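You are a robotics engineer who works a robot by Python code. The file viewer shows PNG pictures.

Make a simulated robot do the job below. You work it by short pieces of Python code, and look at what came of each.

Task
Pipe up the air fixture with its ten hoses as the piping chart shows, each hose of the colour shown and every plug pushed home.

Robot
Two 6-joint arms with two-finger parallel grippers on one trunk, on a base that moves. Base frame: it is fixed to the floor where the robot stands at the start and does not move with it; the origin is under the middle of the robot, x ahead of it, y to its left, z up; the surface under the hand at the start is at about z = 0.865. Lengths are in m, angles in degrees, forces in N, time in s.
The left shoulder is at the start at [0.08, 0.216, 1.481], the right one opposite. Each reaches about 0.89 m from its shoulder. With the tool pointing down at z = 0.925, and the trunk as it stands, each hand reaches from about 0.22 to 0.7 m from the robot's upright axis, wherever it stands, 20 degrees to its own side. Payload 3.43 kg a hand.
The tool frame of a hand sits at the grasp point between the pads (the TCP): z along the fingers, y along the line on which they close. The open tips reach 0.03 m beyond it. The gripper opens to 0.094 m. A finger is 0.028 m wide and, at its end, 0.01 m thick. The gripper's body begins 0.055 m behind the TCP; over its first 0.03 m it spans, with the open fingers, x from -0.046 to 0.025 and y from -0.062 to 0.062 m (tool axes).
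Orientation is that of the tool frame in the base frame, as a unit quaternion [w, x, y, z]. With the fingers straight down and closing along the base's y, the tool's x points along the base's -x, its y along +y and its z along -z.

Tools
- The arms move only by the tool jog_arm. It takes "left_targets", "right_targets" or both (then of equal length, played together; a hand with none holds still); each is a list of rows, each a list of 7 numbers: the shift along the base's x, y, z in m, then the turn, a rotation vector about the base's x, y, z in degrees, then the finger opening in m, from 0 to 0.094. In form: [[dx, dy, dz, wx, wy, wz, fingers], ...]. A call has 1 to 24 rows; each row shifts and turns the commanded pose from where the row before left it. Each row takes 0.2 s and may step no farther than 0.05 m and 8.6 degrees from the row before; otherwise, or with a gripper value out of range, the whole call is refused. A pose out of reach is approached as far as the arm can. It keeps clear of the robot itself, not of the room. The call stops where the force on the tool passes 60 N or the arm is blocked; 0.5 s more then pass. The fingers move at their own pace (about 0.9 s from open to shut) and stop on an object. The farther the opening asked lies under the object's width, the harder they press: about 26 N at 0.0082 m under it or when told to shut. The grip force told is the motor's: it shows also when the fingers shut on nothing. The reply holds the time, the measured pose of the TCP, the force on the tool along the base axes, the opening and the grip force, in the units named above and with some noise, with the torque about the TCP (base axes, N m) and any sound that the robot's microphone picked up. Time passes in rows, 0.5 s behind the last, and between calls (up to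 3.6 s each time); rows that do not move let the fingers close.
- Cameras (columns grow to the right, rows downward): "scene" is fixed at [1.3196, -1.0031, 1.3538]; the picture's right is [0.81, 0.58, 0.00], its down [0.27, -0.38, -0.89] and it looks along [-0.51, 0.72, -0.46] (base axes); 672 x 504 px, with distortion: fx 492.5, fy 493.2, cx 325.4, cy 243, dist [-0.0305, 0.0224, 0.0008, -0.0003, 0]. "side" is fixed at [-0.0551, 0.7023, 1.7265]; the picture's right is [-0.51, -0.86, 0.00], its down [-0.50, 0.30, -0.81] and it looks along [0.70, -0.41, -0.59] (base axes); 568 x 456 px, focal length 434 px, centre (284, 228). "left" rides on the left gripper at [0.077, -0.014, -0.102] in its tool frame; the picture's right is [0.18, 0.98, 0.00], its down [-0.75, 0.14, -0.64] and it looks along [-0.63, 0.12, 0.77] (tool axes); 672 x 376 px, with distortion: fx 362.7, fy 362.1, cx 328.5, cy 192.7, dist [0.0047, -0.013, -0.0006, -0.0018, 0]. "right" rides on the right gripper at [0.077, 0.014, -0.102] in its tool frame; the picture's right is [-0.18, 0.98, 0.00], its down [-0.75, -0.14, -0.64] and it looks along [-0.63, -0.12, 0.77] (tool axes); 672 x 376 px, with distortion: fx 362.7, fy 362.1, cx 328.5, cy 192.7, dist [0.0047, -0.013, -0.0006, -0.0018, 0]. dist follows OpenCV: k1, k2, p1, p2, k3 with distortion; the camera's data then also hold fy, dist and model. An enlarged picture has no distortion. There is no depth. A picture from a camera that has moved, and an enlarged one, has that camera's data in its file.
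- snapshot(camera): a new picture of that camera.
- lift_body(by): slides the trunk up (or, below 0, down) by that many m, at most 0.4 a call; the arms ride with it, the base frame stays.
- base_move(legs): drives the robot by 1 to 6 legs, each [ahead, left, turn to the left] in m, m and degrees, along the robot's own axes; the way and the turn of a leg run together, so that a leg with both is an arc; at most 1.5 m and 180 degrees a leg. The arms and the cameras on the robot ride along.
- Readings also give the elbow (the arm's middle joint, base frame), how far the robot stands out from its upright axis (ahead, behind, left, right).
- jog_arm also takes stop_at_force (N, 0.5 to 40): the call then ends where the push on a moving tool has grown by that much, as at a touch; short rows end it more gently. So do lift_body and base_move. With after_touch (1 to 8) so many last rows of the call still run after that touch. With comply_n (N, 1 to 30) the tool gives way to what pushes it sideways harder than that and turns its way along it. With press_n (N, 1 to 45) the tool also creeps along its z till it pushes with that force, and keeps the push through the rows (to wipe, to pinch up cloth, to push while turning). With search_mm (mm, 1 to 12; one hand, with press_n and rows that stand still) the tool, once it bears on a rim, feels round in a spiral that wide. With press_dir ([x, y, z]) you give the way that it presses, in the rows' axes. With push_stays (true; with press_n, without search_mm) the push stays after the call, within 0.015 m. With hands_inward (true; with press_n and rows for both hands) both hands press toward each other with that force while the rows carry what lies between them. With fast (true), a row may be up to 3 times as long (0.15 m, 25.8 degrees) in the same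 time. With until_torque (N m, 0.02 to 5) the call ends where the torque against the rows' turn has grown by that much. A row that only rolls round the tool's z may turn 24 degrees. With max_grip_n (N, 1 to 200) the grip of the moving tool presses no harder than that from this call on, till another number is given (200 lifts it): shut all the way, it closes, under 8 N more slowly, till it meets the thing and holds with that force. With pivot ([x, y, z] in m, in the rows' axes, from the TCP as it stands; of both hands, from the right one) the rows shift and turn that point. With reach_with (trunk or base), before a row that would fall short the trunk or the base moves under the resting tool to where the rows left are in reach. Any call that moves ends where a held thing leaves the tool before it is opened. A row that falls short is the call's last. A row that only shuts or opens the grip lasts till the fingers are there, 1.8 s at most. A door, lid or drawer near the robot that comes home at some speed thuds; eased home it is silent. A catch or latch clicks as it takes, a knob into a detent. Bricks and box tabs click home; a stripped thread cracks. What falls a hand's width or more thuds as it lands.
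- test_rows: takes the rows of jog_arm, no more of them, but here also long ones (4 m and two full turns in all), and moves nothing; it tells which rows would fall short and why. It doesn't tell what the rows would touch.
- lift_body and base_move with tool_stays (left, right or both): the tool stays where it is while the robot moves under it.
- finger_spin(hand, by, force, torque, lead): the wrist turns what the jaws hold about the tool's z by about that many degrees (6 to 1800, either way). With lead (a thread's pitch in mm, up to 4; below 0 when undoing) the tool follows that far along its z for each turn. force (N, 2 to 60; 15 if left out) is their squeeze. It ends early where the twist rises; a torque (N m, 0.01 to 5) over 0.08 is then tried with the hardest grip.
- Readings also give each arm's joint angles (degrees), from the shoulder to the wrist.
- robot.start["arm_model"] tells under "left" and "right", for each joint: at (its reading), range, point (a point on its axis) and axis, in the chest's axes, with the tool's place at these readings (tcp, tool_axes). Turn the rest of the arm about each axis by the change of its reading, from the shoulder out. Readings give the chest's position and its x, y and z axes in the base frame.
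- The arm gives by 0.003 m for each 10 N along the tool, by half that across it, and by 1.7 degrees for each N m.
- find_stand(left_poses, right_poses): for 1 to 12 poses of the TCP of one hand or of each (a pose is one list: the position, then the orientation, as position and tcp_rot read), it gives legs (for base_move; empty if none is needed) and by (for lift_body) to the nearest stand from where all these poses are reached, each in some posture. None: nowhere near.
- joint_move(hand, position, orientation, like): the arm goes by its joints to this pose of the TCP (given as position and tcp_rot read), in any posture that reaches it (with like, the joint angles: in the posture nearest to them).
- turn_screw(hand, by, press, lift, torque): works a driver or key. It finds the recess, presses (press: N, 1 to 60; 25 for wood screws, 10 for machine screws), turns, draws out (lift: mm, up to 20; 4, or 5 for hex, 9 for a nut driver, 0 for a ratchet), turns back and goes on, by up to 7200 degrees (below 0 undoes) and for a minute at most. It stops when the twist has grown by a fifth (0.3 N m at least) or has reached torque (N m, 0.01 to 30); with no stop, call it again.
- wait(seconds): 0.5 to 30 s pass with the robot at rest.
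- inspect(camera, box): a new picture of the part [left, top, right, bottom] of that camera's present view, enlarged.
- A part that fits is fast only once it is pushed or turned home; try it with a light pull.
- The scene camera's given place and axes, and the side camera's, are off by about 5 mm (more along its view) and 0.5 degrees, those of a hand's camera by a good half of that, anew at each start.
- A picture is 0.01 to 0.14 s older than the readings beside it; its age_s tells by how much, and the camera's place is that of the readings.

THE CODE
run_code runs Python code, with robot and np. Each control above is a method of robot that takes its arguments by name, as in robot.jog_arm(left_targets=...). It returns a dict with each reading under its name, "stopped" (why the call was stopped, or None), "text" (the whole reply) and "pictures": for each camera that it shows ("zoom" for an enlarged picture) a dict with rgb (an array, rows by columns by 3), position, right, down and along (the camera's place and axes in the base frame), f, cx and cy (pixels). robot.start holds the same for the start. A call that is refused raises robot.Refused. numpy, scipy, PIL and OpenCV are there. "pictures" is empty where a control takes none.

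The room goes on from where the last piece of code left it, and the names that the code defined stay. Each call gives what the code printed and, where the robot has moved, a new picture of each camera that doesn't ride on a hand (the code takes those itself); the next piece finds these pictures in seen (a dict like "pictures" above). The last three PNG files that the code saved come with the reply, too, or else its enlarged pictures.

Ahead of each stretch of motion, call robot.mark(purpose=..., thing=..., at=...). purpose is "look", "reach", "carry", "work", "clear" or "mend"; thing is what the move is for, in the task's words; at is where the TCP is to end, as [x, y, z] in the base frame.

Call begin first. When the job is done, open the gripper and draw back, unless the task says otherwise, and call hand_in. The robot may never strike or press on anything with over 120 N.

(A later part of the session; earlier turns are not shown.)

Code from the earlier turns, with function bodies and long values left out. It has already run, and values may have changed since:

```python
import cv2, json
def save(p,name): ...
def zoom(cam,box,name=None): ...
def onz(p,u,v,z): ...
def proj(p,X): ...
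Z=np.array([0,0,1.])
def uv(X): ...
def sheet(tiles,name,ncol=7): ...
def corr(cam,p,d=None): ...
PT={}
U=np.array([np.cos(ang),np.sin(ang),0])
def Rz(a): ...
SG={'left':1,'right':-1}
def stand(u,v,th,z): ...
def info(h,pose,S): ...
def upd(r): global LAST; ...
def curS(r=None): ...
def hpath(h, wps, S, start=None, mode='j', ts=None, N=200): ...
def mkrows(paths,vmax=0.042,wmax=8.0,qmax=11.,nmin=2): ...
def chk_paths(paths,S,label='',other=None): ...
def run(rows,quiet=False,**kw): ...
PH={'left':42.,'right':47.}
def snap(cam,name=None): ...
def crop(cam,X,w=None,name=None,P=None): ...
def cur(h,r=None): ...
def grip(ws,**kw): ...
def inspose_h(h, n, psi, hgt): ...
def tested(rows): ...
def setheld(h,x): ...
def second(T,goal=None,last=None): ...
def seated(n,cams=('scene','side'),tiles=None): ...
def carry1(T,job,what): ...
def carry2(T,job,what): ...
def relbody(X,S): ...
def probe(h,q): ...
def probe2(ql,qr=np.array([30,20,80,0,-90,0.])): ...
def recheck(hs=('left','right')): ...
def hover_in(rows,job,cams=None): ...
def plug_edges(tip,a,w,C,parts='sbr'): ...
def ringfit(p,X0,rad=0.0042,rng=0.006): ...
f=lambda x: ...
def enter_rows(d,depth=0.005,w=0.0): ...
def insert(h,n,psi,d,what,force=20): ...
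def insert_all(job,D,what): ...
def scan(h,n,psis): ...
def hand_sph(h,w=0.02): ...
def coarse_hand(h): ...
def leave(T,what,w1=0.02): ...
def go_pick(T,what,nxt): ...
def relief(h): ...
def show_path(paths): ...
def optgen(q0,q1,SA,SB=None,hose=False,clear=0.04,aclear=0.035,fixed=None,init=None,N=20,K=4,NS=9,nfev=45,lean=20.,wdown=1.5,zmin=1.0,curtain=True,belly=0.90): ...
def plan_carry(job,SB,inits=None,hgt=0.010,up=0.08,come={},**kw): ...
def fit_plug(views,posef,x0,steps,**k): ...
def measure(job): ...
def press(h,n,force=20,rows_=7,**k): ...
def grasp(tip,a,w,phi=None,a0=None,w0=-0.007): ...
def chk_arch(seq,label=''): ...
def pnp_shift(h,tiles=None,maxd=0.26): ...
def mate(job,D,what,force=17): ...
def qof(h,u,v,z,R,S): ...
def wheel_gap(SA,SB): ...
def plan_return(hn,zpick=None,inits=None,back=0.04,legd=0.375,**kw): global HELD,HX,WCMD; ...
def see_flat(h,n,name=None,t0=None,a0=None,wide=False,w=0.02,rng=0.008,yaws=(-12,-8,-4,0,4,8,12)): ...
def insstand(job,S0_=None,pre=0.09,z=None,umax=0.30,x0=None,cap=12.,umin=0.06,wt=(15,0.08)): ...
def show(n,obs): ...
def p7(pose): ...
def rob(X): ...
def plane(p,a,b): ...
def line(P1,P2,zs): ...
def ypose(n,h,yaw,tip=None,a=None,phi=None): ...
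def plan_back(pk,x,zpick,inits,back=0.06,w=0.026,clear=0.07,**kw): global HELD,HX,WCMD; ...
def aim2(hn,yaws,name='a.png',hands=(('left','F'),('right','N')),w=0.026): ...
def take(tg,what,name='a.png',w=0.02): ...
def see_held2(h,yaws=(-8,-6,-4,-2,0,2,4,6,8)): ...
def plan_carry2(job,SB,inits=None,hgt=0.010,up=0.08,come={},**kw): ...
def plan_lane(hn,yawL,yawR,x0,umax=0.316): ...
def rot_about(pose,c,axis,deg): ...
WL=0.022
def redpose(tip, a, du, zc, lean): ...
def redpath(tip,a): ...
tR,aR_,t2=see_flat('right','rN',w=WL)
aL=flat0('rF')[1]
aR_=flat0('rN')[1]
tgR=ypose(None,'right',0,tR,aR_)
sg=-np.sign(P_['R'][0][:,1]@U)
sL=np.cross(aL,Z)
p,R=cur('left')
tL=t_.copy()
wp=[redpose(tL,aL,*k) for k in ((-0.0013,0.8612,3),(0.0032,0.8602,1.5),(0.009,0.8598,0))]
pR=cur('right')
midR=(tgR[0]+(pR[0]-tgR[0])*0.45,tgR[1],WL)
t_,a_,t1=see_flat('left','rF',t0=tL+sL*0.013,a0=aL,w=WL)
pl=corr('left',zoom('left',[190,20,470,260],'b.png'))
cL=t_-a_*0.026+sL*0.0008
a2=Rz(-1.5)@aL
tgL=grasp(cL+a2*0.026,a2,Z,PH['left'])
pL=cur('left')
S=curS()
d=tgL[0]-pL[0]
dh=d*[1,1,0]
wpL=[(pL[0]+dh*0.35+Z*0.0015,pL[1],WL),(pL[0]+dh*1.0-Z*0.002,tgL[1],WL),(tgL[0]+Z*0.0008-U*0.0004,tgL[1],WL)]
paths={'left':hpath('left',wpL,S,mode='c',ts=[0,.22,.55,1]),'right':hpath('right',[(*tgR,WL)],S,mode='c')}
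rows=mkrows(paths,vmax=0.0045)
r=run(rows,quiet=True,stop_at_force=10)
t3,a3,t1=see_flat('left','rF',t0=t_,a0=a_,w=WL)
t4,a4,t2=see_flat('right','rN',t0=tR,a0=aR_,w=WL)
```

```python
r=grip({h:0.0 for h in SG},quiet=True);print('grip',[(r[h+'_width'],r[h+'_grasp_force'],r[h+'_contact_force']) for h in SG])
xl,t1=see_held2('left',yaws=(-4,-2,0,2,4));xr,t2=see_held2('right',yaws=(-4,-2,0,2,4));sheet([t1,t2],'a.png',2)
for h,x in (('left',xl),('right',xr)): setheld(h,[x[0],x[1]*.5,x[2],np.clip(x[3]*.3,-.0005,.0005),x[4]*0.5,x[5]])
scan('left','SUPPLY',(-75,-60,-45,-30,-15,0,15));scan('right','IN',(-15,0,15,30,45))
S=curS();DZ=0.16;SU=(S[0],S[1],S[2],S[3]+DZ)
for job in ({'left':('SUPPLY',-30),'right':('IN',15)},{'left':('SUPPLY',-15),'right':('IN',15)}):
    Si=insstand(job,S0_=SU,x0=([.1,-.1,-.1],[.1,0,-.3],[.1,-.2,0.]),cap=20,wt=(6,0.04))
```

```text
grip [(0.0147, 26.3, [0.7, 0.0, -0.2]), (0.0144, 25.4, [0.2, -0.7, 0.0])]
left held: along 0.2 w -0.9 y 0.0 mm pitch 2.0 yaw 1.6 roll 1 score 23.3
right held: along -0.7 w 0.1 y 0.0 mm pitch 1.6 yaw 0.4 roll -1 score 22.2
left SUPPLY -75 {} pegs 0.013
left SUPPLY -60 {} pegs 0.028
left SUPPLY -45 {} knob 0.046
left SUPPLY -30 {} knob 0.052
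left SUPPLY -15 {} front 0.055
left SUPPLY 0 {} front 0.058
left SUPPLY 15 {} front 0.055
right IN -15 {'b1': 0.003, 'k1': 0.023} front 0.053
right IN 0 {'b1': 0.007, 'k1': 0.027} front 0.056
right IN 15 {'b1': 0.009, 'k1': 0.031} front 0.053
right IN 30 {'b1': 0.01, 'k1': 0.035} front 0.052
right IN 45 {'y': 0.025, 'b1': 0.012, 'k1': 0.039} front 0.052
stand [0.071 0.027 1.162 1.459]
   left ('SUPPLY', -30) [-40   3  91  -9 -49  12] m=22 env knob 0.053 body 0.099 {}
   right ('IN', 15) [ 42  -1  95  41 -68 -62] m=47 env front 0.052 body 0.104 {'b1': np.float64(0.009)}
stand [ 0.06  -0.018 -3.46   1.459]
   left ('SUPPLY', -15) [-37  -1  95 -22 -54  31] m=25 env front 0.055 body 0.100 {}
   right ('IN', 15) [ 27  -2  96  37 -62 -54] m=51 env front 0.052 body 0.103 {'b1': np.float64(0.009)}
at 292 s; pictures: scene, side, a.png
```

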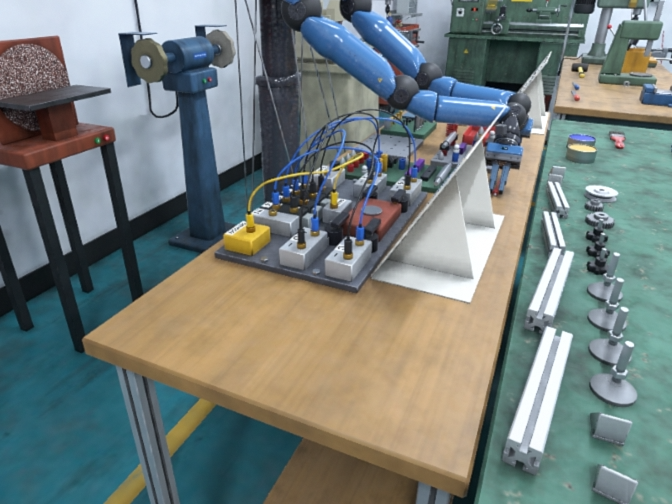

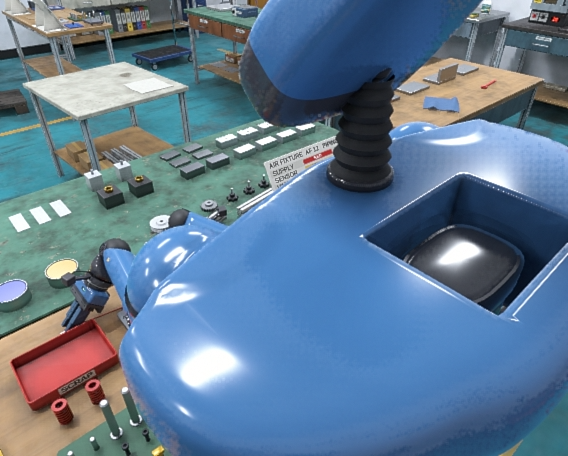

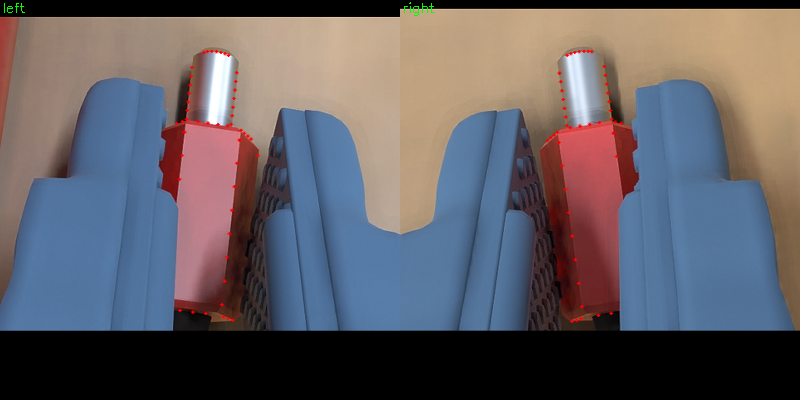

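```python
job={'left':('SUPPLY',0),'right':('IN',20)};what='red hose'
robot.mark(purpose='carry',thing=what,at=[float(a) for a in inspose_h('right',*job['right'],-0.012)[0]])
r=upd(robot.lift_body(by=DZ));print(r['stopped'],curS()[3],[(r[h+'_width'],r[h+'_contact_force']) for h in SG])
xl,t1=see_held2('left',yaws=(-4,-2,0,2,4));xr,t2=see_held2('right',yaws=(-4,-2,0,2,4));sheet([t1,t2],'a.png',2)
Si=insstand(job,x0=([.1,-.1,-.1],[.1,0,-.3],[.1,-.2,0.]),cap=24,wt=(6,0.04))
T=plan_carry2(job,Si,come={'left':(0.025,0.035),'right':(0.025,0.035)},zmin=1.06,lean=15,clear=0.06,aclear=0.045,NS=17)
pa=corr('scene',zoom('scene',[280,140,392,224],'b.png'))
```

```text
None 1.4591 [(0.0147, [-0.5, -0.9, 0.1]), (0.0144, [-0.1, 0.7, 0.0])]
left held: along -0.0 w -0.4 y -0.1 mm pitch 1.8 yaw 1.4 roll 1 score 24.5
right held: along -0.7 w -0.0 y -0.0 mm pitch 1.7 yaw 0.2 roll -0 score 23.6
stand [  0.06   -0.066 -11.57    1.459]
   left ('SUPPLY', 0) [-30  -7 102 -33 -62  48] m=32 env front 0.058 body 0.102 {}
   right ('IN', 20) [ 11   0  94  35 -60 -51] m=53 env front 0.051 body 0.104 {'b1': np.float64(0.009)}
cost 2.91
arms 1 left arm 0.085 Tkey@0.8; left fing 0.083 masterT@0.51; left body 0.104 @1.0; left marg 11.296 @0.57; right arm 0.119 pegs@0.92; right fing 0.087 pegs@0.67; right body 0.104 @1.0; right marg 7.991 @0.61 | hands 0.094@0.0 | span 0.250..0.466
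   arches  all over 0.03
left [[1.012, 0.643, 1.016], [0.995, 0.619, 1.016], [0.975, 0.593, 1.018], [0.955, 0.568, 1.023], [0.933, 0.543, 1.032], [0.911, 0.519, 1.044], [0.886, 0.494, 1.062]] axis [-0.18  0.33 -0.92]
right [[1.01, 0.083, 1.017], [0.986, 0.106, 1.006], [0.959, 0.131, 0.999], [0.929, 0.156, 1.0], [0.895, 0.181, 1.01], [0.854, 0.206, 1.03], [0.808, 0.231, 1.059]] axis [-0.26 -0.17 -0.95]
drive left arm 0.099 Tkey@0.0; left fing 0.105 masterT@0.0; left body 0.104 @0.08; left marg 17.902 @0.0; right arm 0.121 pegs@0.0; right fing 0.130 pegs@0.0; right body 0.104 @0.17; right marg 7.998 @0.0 | hands 0.185@0.08 | span 0.250..0.250
   arches  all over 0.03
  leg [ -0.237  -0.42  -12.731] umax 0.334 leg dist 0.859
arms 2 left arm 0.079 front@1.0; left fing 0.008 front@1.0; left body 0.102 @0.57; left marg 17.902 @0.0; right arm 0.073 front@1.0; right fing 0.008 front@1.0; right body 0.103 @0.53; right marg 7.998 @0.0 | hands 0.185@0.0 | span 0.250..0.297
   arches  right b1 0.017@1.0
left [[0.634, -0.027, 1.062], [0.617, -0.044, 1.041], [0.601, -0.059, 1.02], [0.584, -0.07, 0.997], [0.57, -0.076, 0.97], [0.573, -0.076, 0.945], [0.588, -0.076, 0.923]] axis [ 0. -0. -1.]
right [[0.501, -0.267, 1.059], [0.514, -0.299, 1.036], [0.527, -0.33, 1.012], [0.541, -0.356, 0.989], [0.558, -0.372, 0.966], [0.574, -0.372, 0.945], [0.589, -0.367, 0.923]] axis [ 0. -0. -1.]
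rows 14 9
at 294 s; pictures: scene, side, a.png, b.png
```

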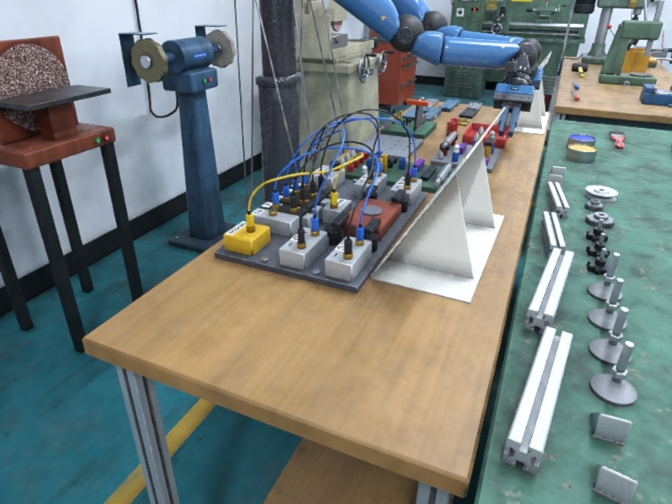

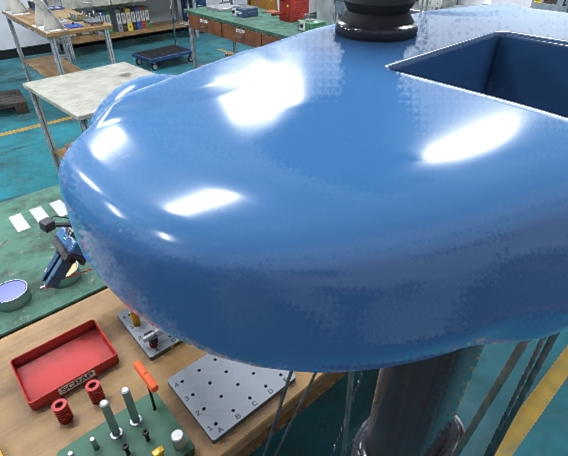

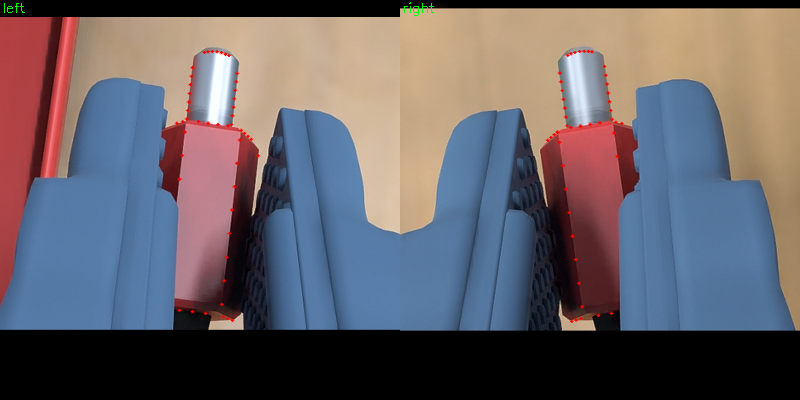

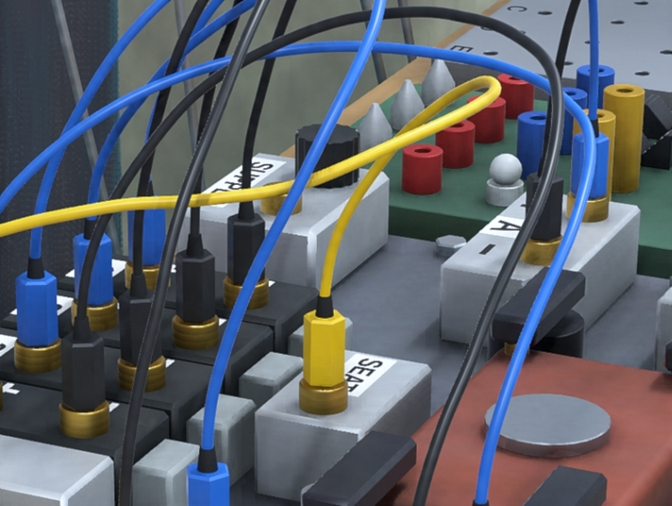

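```python
for h,x in (('left',xl),('right',xr)): setheld(h,[x[0],x[1]*.5,x[2],np.clip(x[3]*.3,-.0005,.0005),x[4]*0.7,x[5]])
Si=stand(0.07,-0.09,-10,curS()[3])
T=plan_carry2(job,Si,come={'left':(0.025,0.035),'right':(0.025,0.035)},zmin=1.125,lean=12,clear=0.085,aclear=0.045,NS=17,up=0.17)
for h,(n,p) in job.items(): print(info(h,inspose_h(h,n,p,-0.012),Si))
print('knob',[np.round(uv(onz(pa,*q,0.93)),4) for q in [(296,134),(358,134),(327,134)]])
```

```text
cost 4.88
arms 1 left arm 0.097 Tkey@0.67; left fing 0.087 masterT@0.43; left body 0.101 @1.0; left marg 7.996 @1.0; right arm 0.095 chart@0.59; right fing 0.106 chart@0.1; right body 0.105 @1.0; right marg 7.993 @1.0 | hands 0.094@0.0 | span 0.286..0.466
   arches  all over 0.03
left [[1.012, 0.643, 1.016], [1.011, 0.603, 1.023], [0.999, 0.563, 1.034], [0.969, 0.526, 1.043], [0.92, 0.494, 1.053], [0.861, 0.467, 1.075], [0.791, 0.448, 1.12]] axis [-0.09  0.17 -0.98]
right [[1.011, 0.083, 1.017], [1.004, 0.084, 1.001], [0.994, 0.087, 0.993], [0.977, 0.094, 0.996], [0.948, 0.107, 1.016], [0.902, 0.125, 1.055], [0.827, 0.149, 1.121]] axis [-0.06 -0.14 -0.99]
drive left arm 0.126 tools@0.0; left fing 0.181 Tkey@0.0; left body 0.101 @0.0; left marg 7.996 @0.0; right arm 0.121 pegs@0.0; right fing 0.183 headsL@0.5; right body 0.105 @0.83; right marg 7.993 @0.0 | hands 0.203@0.04 | span 0.286..0.286
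   arches  all over 0.03
  leg [ -0.231  -0.44  -11.162] umax 0.334 leg dist 0.834
arms 2 left arm 0.078 front@1.0; left fing 0.008 front@1.0; left body 0.101 @0.0; left marg 7.996 @0.0; right arm 0.073 front@1.0; right fing 0.008 front@1.0; right body 0.101 @0.69; right marg 7.993 @0.0 | hands 0.203@0.0 | span 0.285..0.297
   arches  right b1 0.030@0.8; right b1 0.017@1.0
left [[0.541, -0.063, 1.12], [0.546, -0.075, 1.092], [0.558, -0.088, 1.055], [0.567, -0.092, 1.012], [0.567, -0.081, 0.969], [0.574, -0.076, 0.943], [0.588, -0.076, 0.923]] axis [ 0. -0. -1.]
right [[0.518, -0.363, 1.121], [0.54, -0.369, 1.091], [0.558, -0.375, 1.05], [0.567, -0.377, 1.006], [0.568, -0.376, 0.967], [0.576, -0.372, 0.943], [0.589, -0.367, 0.923]] axis [ 0.  0. -1.]
rows 18 8
[-29  -9 104 -32 -61  46] m=33 env front 0.057 body 0.102
[ 10  -4  98  34 -59 -48] m=49 env front 0.051 body 0.102
knob [array([ 0.5849, -0.0523,  0.93  ]), array([ 0.6104, -0.0403,  0.93  ]), array([ 0.5976, -0.0463,  0.93  ])]
at 294 s; pictures: none, as the robot has not moved
```

```python
ok=carry1(T,job,what) and carry2(T,job,what)
xl,t1=see_held2('left',yaws=(-4,-2,0,2,4));xr,t2=see_held2('right',yaws=(-4,-2,0,2,4));sheet([t1,t2],'a.png',2)
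zoom('scene',[160,0,440,210],'b.png');zoom('side',[0,220,300,456],'c.png')
```

```text
rows 18 every row is in reach
lifted None [(0.0146, [0.7, -0.8, -0.3]), (0.0144, [0.0, -0.4, -0.7])] []
drive left arm 0.126 tools@0.0; left fing 0.182 Tkey@0.0; left body 0.101 @0.21; left marg 7.400 @0.0; right arm 0.121 pegs@0.0; right fing 0.184 headsL@0.5; right body 0.105 @0.96; right marg 7.700 @0.0 | hands 0.204@0.04 | span 0.287..0.287
   arches  all over 0.03
  leg [ -0.231  -0.44  -11.162] umax 0.334 leg dist 0.834
landed [  0.071  -0.085 -10.187   1.459] aim [  0.07   -0.09  -10.      1.459] None []
left held: along -0.2 w 0.1 y -0.2 mm pitch 1.6 yaw 0.3 roll 2 score 22.0
right held: along -0.7 w -0.0 y -0.0 mm pitch 2.0 yaw 0.5 roll -0 score 21.3
at 303 s; pictures: scene, side, a.png, b.png, c.png
```

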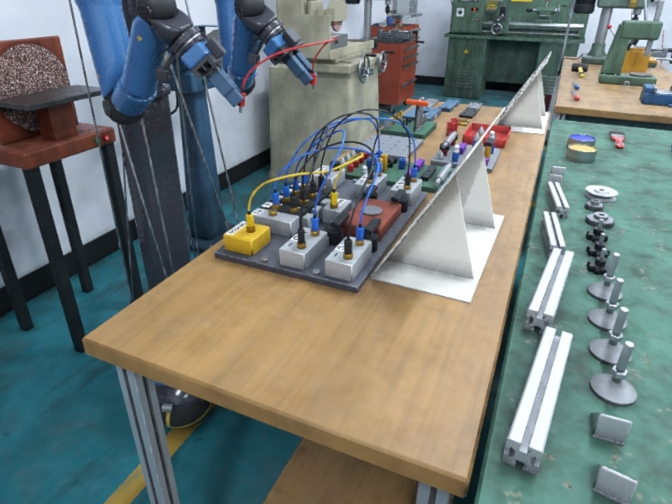

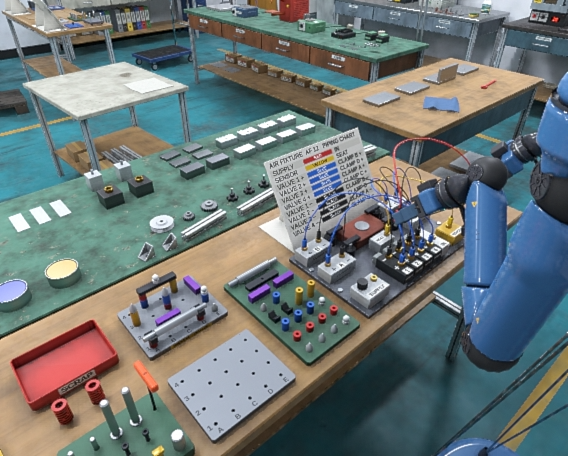

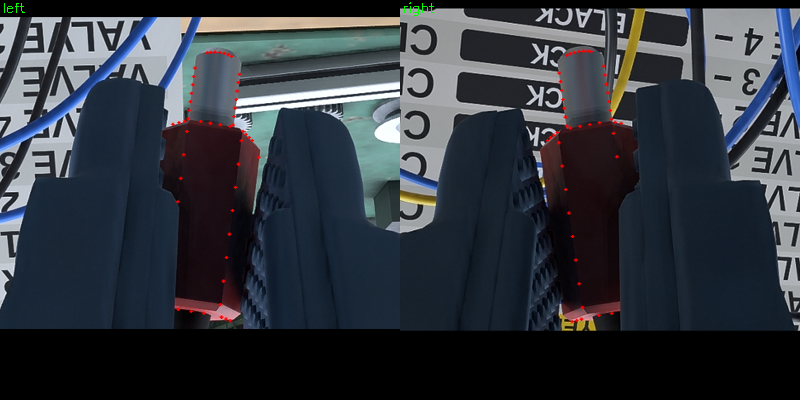

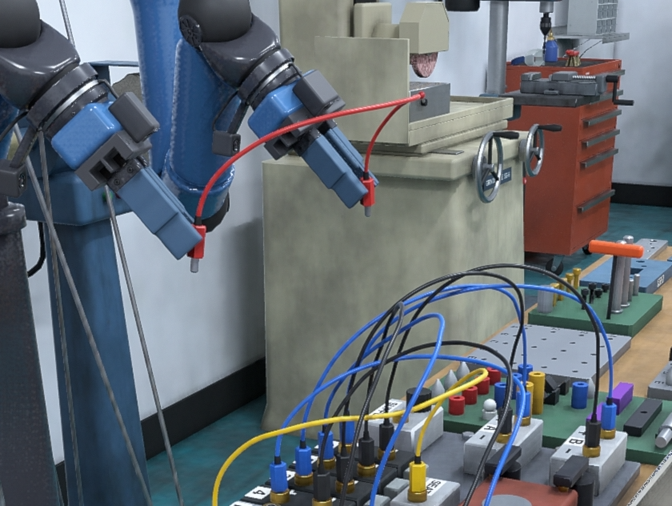

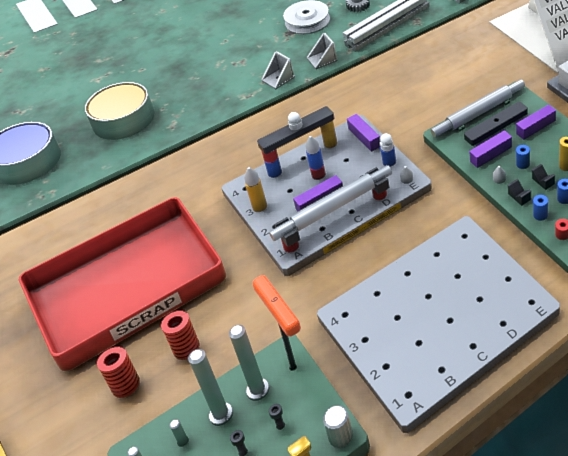

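```python
for h,x in (('left',xl),('right',xr)): setheld(h,[x[0],x[1]*.5,x[2],np.clip(x[3]*.3,-.0005,.0005),x[4]*0.7,x[5]])
goal={h:inspose_h(h,n,p,0.010) for h,(n,p) in job.items()}
rows=second(T,goal=goal)
if rows is not None: D=hover_in(rows,job)
```

```text
cost 0.32
arms left arm 0.079 front@1.0; left fing 0.008 front@1.0; left body 0.100 @0.06; left marg 7.311 @0.0; right arm 0.073 front@1.0; right fing 0.008 front@1.0; right body 0.101 @0.65; right marg 7.683 @0.0 | hands 0.201@0.0 | span 0.283..0.296
   arches  right b1 0.029@0.8; right b1 0.017@1.0
left [[0.54, -0.06, 1.121], [0.547, -0.071, 1.087], [0.554, -0.08, 1.05], [0.56, -0.081, 1.007], [0.565, -0.078, 0.966], [0.575, -0.076, 0.942], [0.588, -0.076, 0.923]] axis [ 0. -0. -1.]
right [[0.517, -0.358, 1.121], [0.533, -0.364, 1.08], [0.546, -0.37, 1.038], [0.557, -0.373, 0.998], [0.566, -0.375, 0.964], [0.577, -0.372, 0.942], [0.589, -0.367, 0.923]] axis [-0.  0. -1.]
rows 8 every row is in reach
hover None [(0.0146, [-0.4, 0.7, -0.6]), (0.0144, [0.5, 0.5, -0.1])] []
   outline fit [ 1. -1.] -> [ 0.5 -0.2] 20.8
   outline fit [-0.2  0. ] -> [-0.3  0.2] 23.8
left SUPPLY left: ring 0.86 [ 1.4 -2.4] plug 20 [0.1 0.1] ok | scene: ring 0.79 [0. 0.] plug 24 [ 0.8 -0.8] ok | side: ring 0.79 [0. 0.] plug 7 [-1.8  3. ] NO 
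   tip-socket (u,v,z) mm [ 0.34  3.67 12.5 ] sd [0.36 0.19 0.32] by readings [ 0.7  0.9 12.6] resid 0.9
   outline fit [ 0.6 -1. ] -> [ 4.5 -0.1] 23.0
right IN right: ring 0.85 [0.2 0.8] plug 22 [-0.  0.] ok | scene: ring 0.92 [0. 0.] plug 24 [-0.1  1.2] ok | side: ring 0.79 [0. 0.] plug 23 [-0.   0.1] ok 
   tip-socket (u,v,z) mm [-0.9  -1.48  9.85] sd [0.25 0.18 0.26] by readings [-1.2 -0.8 10.6] resid 0.7
at 305 s; pictures: scene, side, a.png, b.png, c.png
```

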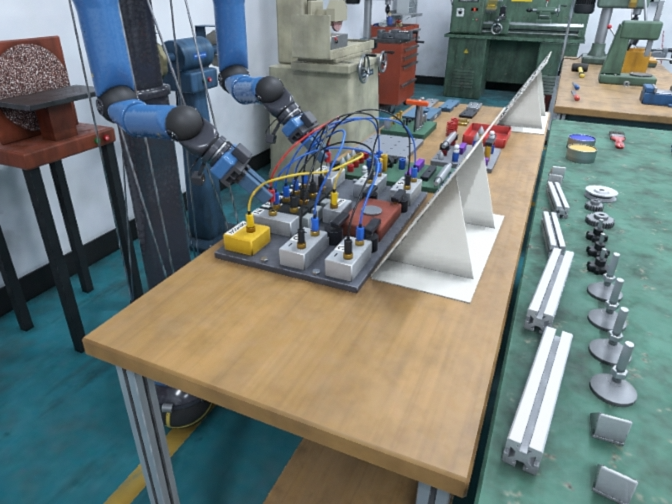

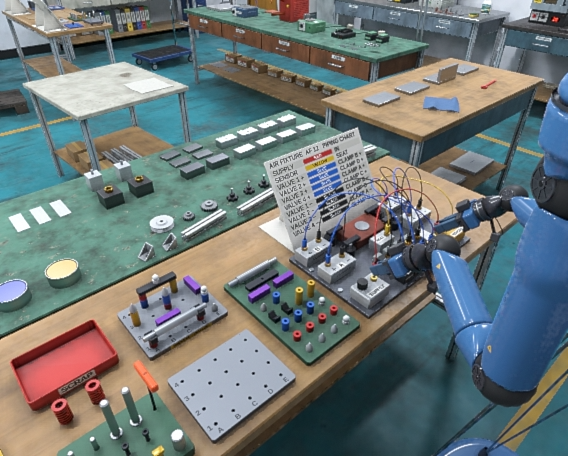

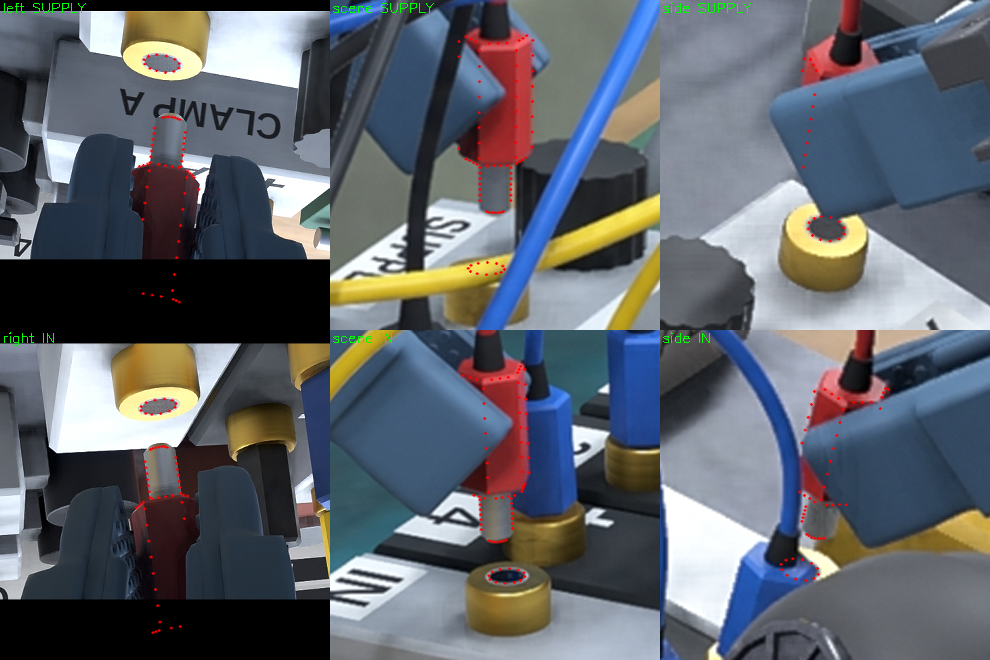

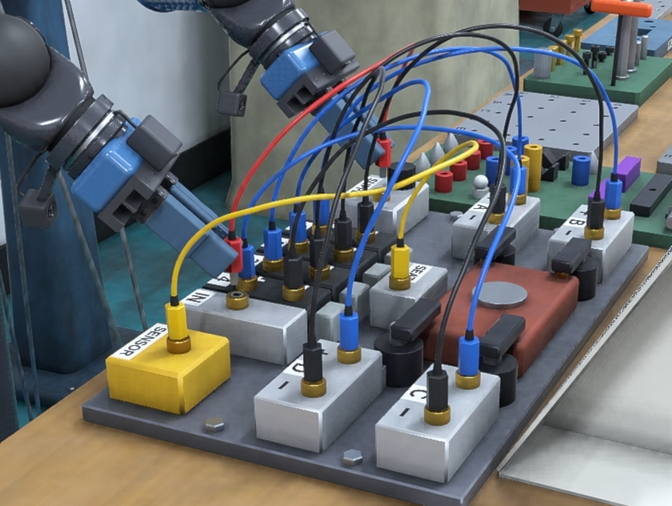

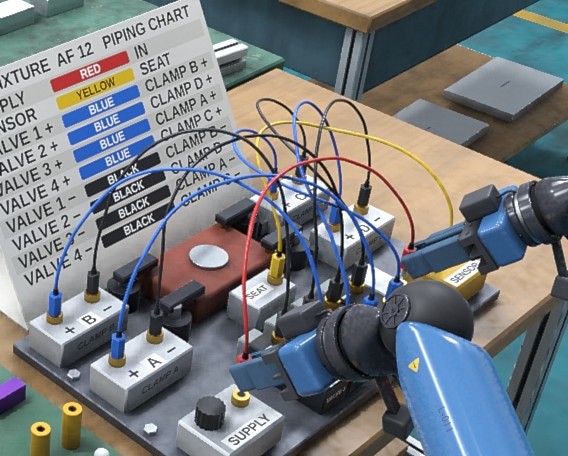

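```python
mate(job,D,'red hose',force=18)
```

```text
left entered: depth -4.1 F [1.6 3.6 4.7]
right entered: depth -4.6 F [ 0.3 -0.2  3.1]
left SUPPLY pressed: sank -9.0 F [0.3, 5.6, 15.0] ['heard: snap'] None
right IN pressed: sank -11.1 F [-1.0, -2.8, 15.6] ['heard: snap'] None
ALL SNAPPED
at 310 s; pictures: scene, side, a.png
```

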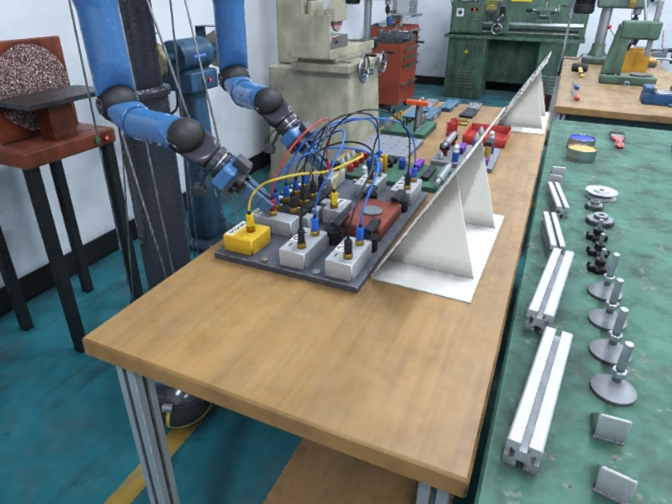

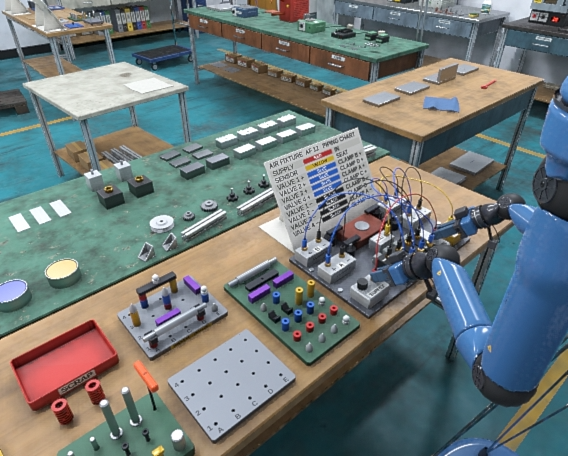

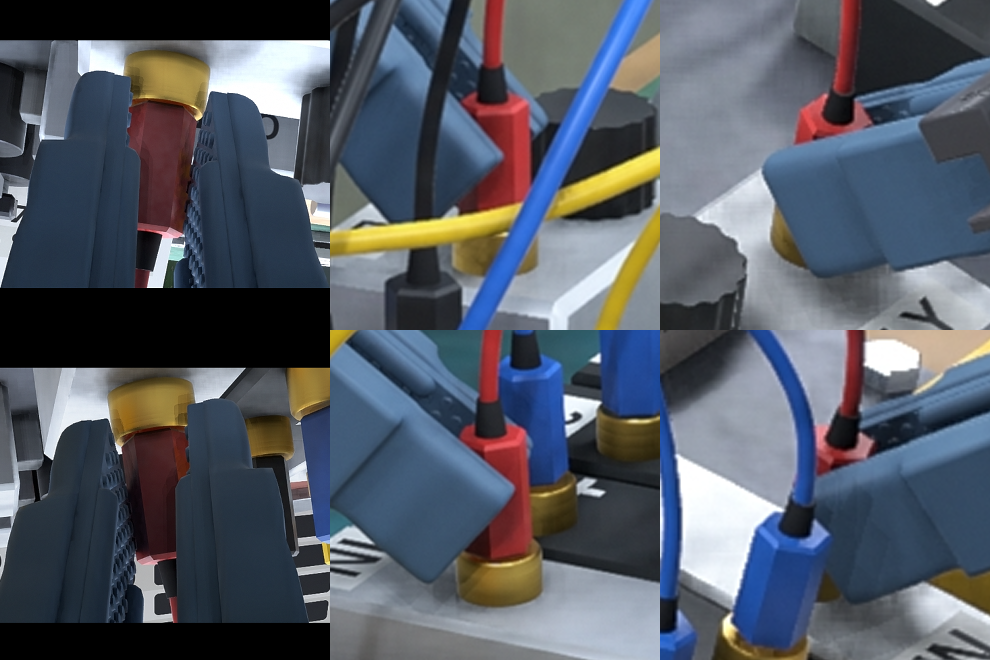

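```python
HELD={'left':None,'right':None};S=curS();paths={}
for h in SG:
    p,R=cur(h);zt=R[:,2];hb=-zt*[1,1,0];hb/=np.linalg.norm(hb)
    paths[h]=hpath(h,[(p-zt*0.05,R,0.024),(p-zt*0.12+hb*0.02,R,0.04),(p-zt*0.16+hb*0.045,R,0.06)],S,start=(p,R,0.024),mode='c',ts=[0,.28,.7,1])
chk_paths(paths,S,'retreat');rows=mkrows(paths,vmax=0.035);print({h:np.round(uv(paths[h]['p'][-1]),3) for h in SG},{h:np.round(paths[h]['q'][-1]) for h in SG})
if tested(rows):
    robot.mark(purpose='clear',thing='red hose',at=[float(a) for a in paths['right']['p'][-1]])
    rows={h:[list(relief(h)*0.9)+[0,0,0,0.],[0,0,0,0,0,0,0.024]]+v for h,v in rows.items()}
    r=run(rows,quiet=True);print(r['stopped'],r['left_contact_force'],r['right_contact_force'],r['left_width'],r['right_width'],[l for l in r['text'].split('\n') if 'heard' in l])
zoom('scene',[205,95,435,268],'a.png');zoom('side',[280,140,480,300],'b.png')
```

```text
retreat left arm 0.056 front@0.0; left fing -0.001 front@0.0; left body 0.083 @1.0; left marg 0.862 @1.0; right arm 0.049 front@0.0; right fing -0.002 front@0.0; right body 0.036 @1.0; right marg 18.139 @1.0 | hands 0.150@1.0 | span 0.289..0.343
   arches  right b1 0.009@0.02; right b1 0.027@0.2
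{'left': array([ 0.402, -0.081,  1.052]), 'right': array([ 0.41 , -0.433,  1.046])} {'left': array([-61., -22., 134., -44., -93.,  61.]), 'right': array([ 38., -18., 129.,  44., -89., -60.])}
rows 8 right hand would fall short: row 7, 8 (row 7: the arm would meet the robot's body; short by 0.012 m and 0.0 degrees; the last pose is in reach with the trunk moved by -0.05 m; with reach_with the robot looks for a place from which the rows are in reach)
at 310 s; pictures: scene, side, a.png, b.png
```

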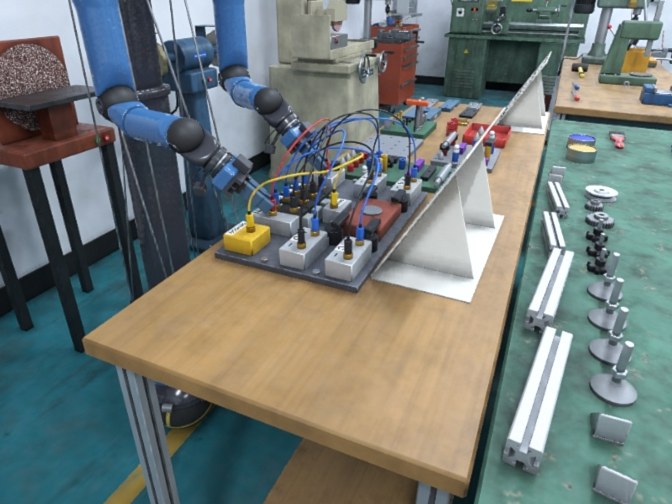

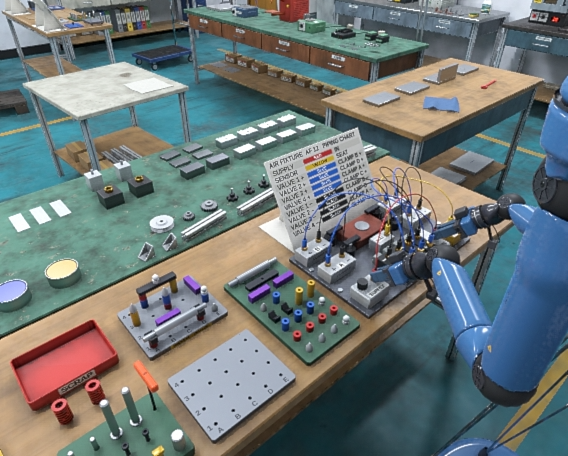

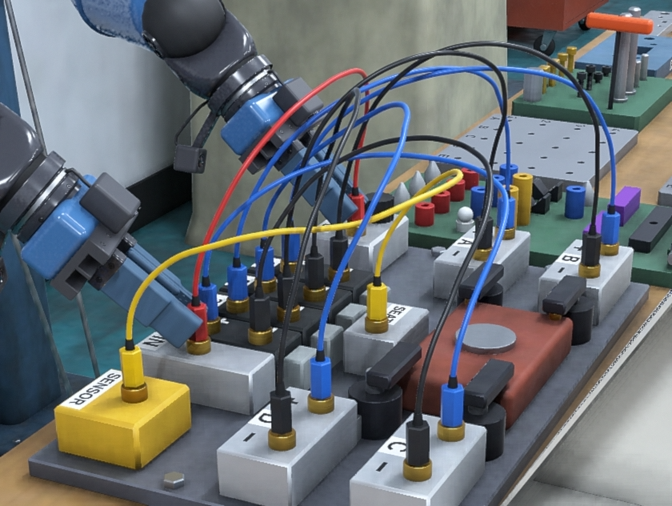

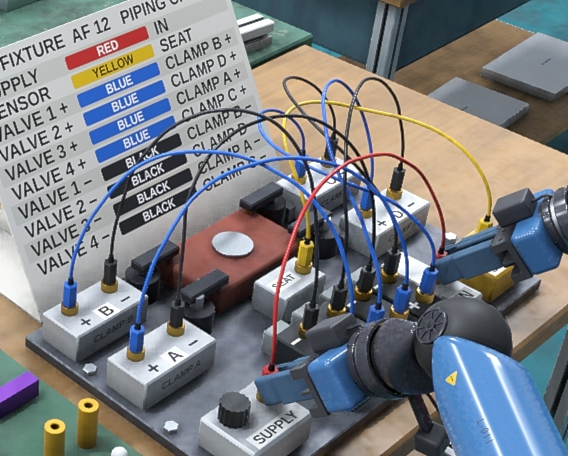

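```python
tl=[]
for n in ('SENSOR','SEAT','C+','C-','D+','D-','B+','B-','4-','3-','2-','1-'):
    seated(n,cams=('scene',),tiles=tl)
sheet(tl,'a.png',4)
save(snap('right'),'b.png');save(snap('left'),'c.png')
```

```text
SENSOR gap 0.77 mm, score 22.1
SEAT gap -1.50 mm, score 21.1
C+ gap -1.86 mm, score 22.0
C- gap -1.66 mm, score 21.5
D+ gap 0.21 mm, score 21.0
D- gap 0.83 mm, score 20.0
B+ gap -0.89 mm, score 19.6
B- gap -0.94 mm, score 21.0
4- gap -1.15 mm, score 16.9
3- gap -1.64 mm, score 18.0
2- gap -1.47 mm, score 19.0
1- gap -0.90 mm, score 20.4
at 310 s; pictures: a.png, b.png, c.png
```

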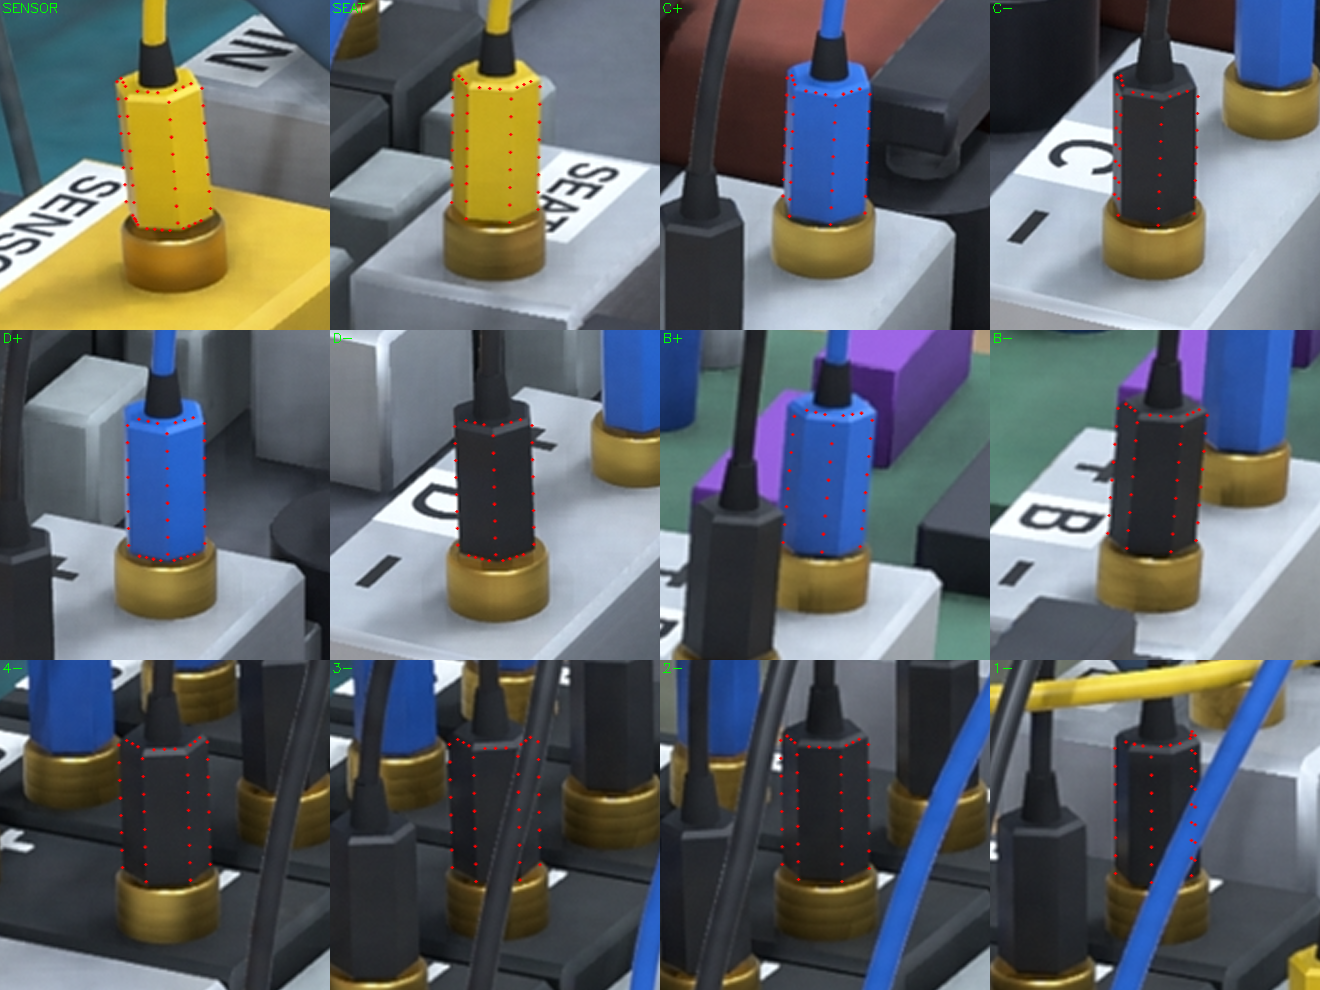

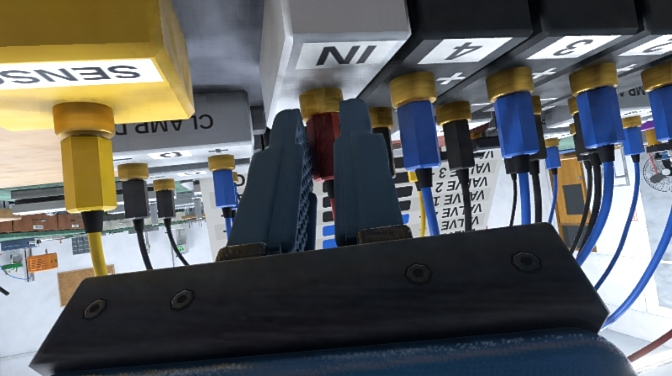

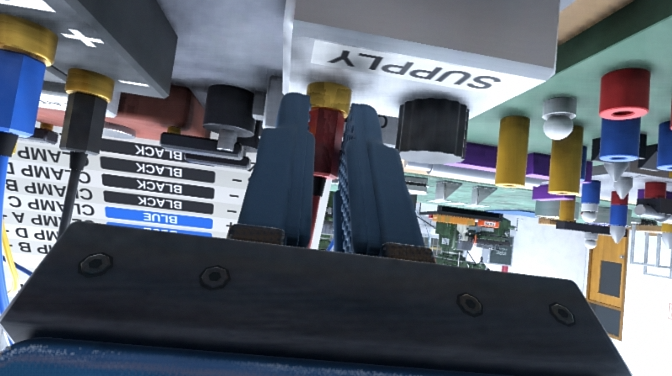

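```python
def cutout(c,n,half=0.022,size=330):
    p=corr(c,crop(c,PT[n]+Z*0.004,112 if c in SG else None));cc=proj(p,PT[n]+Z*0.006)[0];hp=half*p['f']/((PT[n]-p['position'])@p['along'])
    M=np.array([[size/(2*hp),0,size/2-cc[0]*size/(2*hp)],[0,size/(2*hp),size/2-cc[1]*size/(2*hp)]]);t=cv2.warpAffine(p['rgb'],M,(size,size),flags=cv2.INTER_CUBIC)
    if c in SG: t=np.ascontiguousarray(t[::-1,::-1])
    cv2.putText(t,f'{c} {n}',(4,16),0,0.55,(0,255,0),1);return t
sheet([cutout('right',n) for n in ('SENSOR','4+','3+','2+','4-','D+','D-','C-')]+[cutout('left',n) for n in ('1+','1-')]+[cutout('side',n) for n in ('A+','A-')],'a.png',4)
```

```text
at 310 s; pictures: a.png
```

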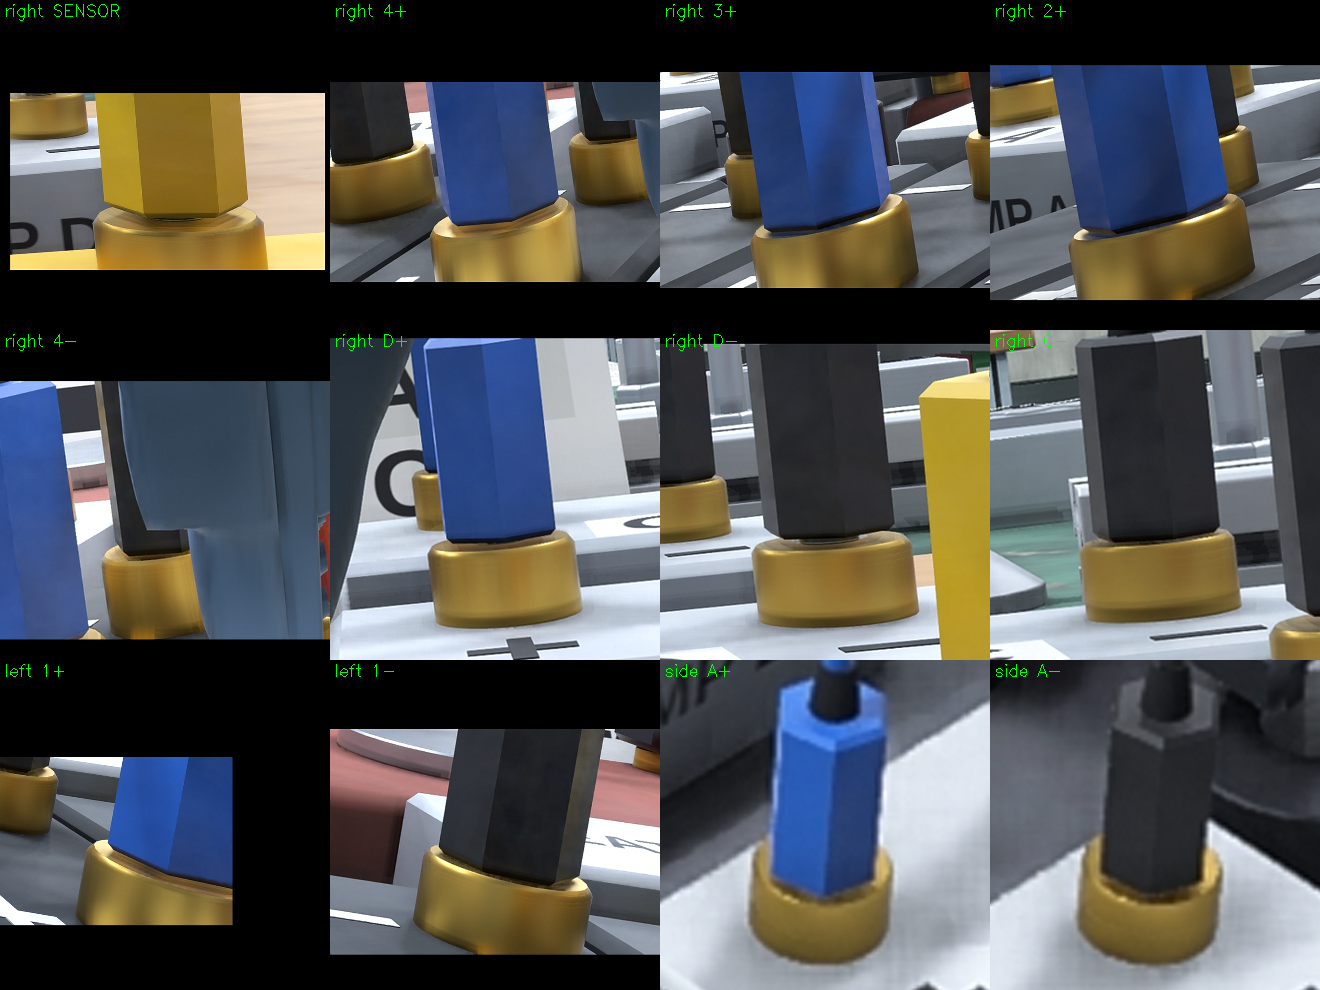

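```python
def cut2(c,n,half=0.014,size=440):
    p=corr(c,crop(c,PT[n],112));r_=PT[n]-p['position'];d=np.linalg.norm(r_);r_/=d;e1=np.cross(r_,Z);e1/=np.linalg.norm(e1)
    g=np.linspace(-half,half,size);X=PT[n]+e1*g[None,:,None]+Z*(-g[:,None,None])
    q=proj(p,X.reshape(-1,3)).reshape(size,size,2).astype(np.float32);t=cv2.remap(p['rgb'],q[...,0],q[...,1],cv2.INTER_CUBIC)
    t=np.clip((t/255.)**0.7*255,0,255).astype(np.uint8)
    for k in range(-14,15): y=int(size/2-k*size/28);cv2.line(t,(0,y),(14 if k%5 else 30,y),(0,255,0),1)
    cv2.putText(t,f'{n} look-down {np.degrees(np.arcsin(-r_[2])):.0f}',(40,16),0,0.55,(0,255,0),1);return t
sheet([cut2('right',n) for n in ('SENSOR','D-','D+','C-','4+','2+')],'a.png',3)
```

```text
at 310 s; pictures: a.png
```

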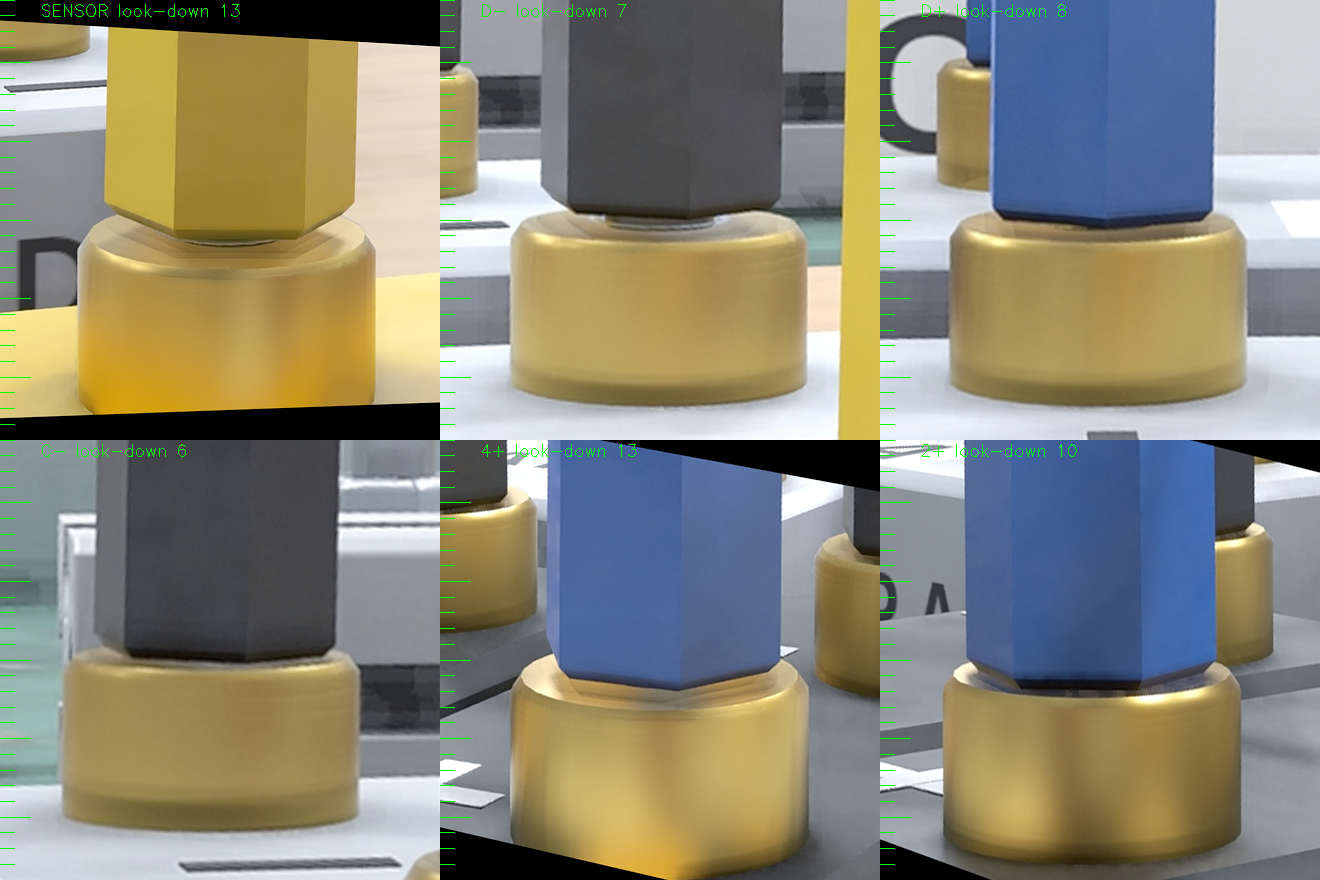

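```python
sheet([cut2('right',n) for n in ('3+','1+','C+','IN')]+[cut2('left',n) for n in ('1+','1-')],'a.png',3)
sheet([cut2('scene',n) for n in ('SEAT','4-','2-','B-','D-','SENSOR')],'b.png',3)
```

```text
at 310 s; pictures: a.png, b.png
```

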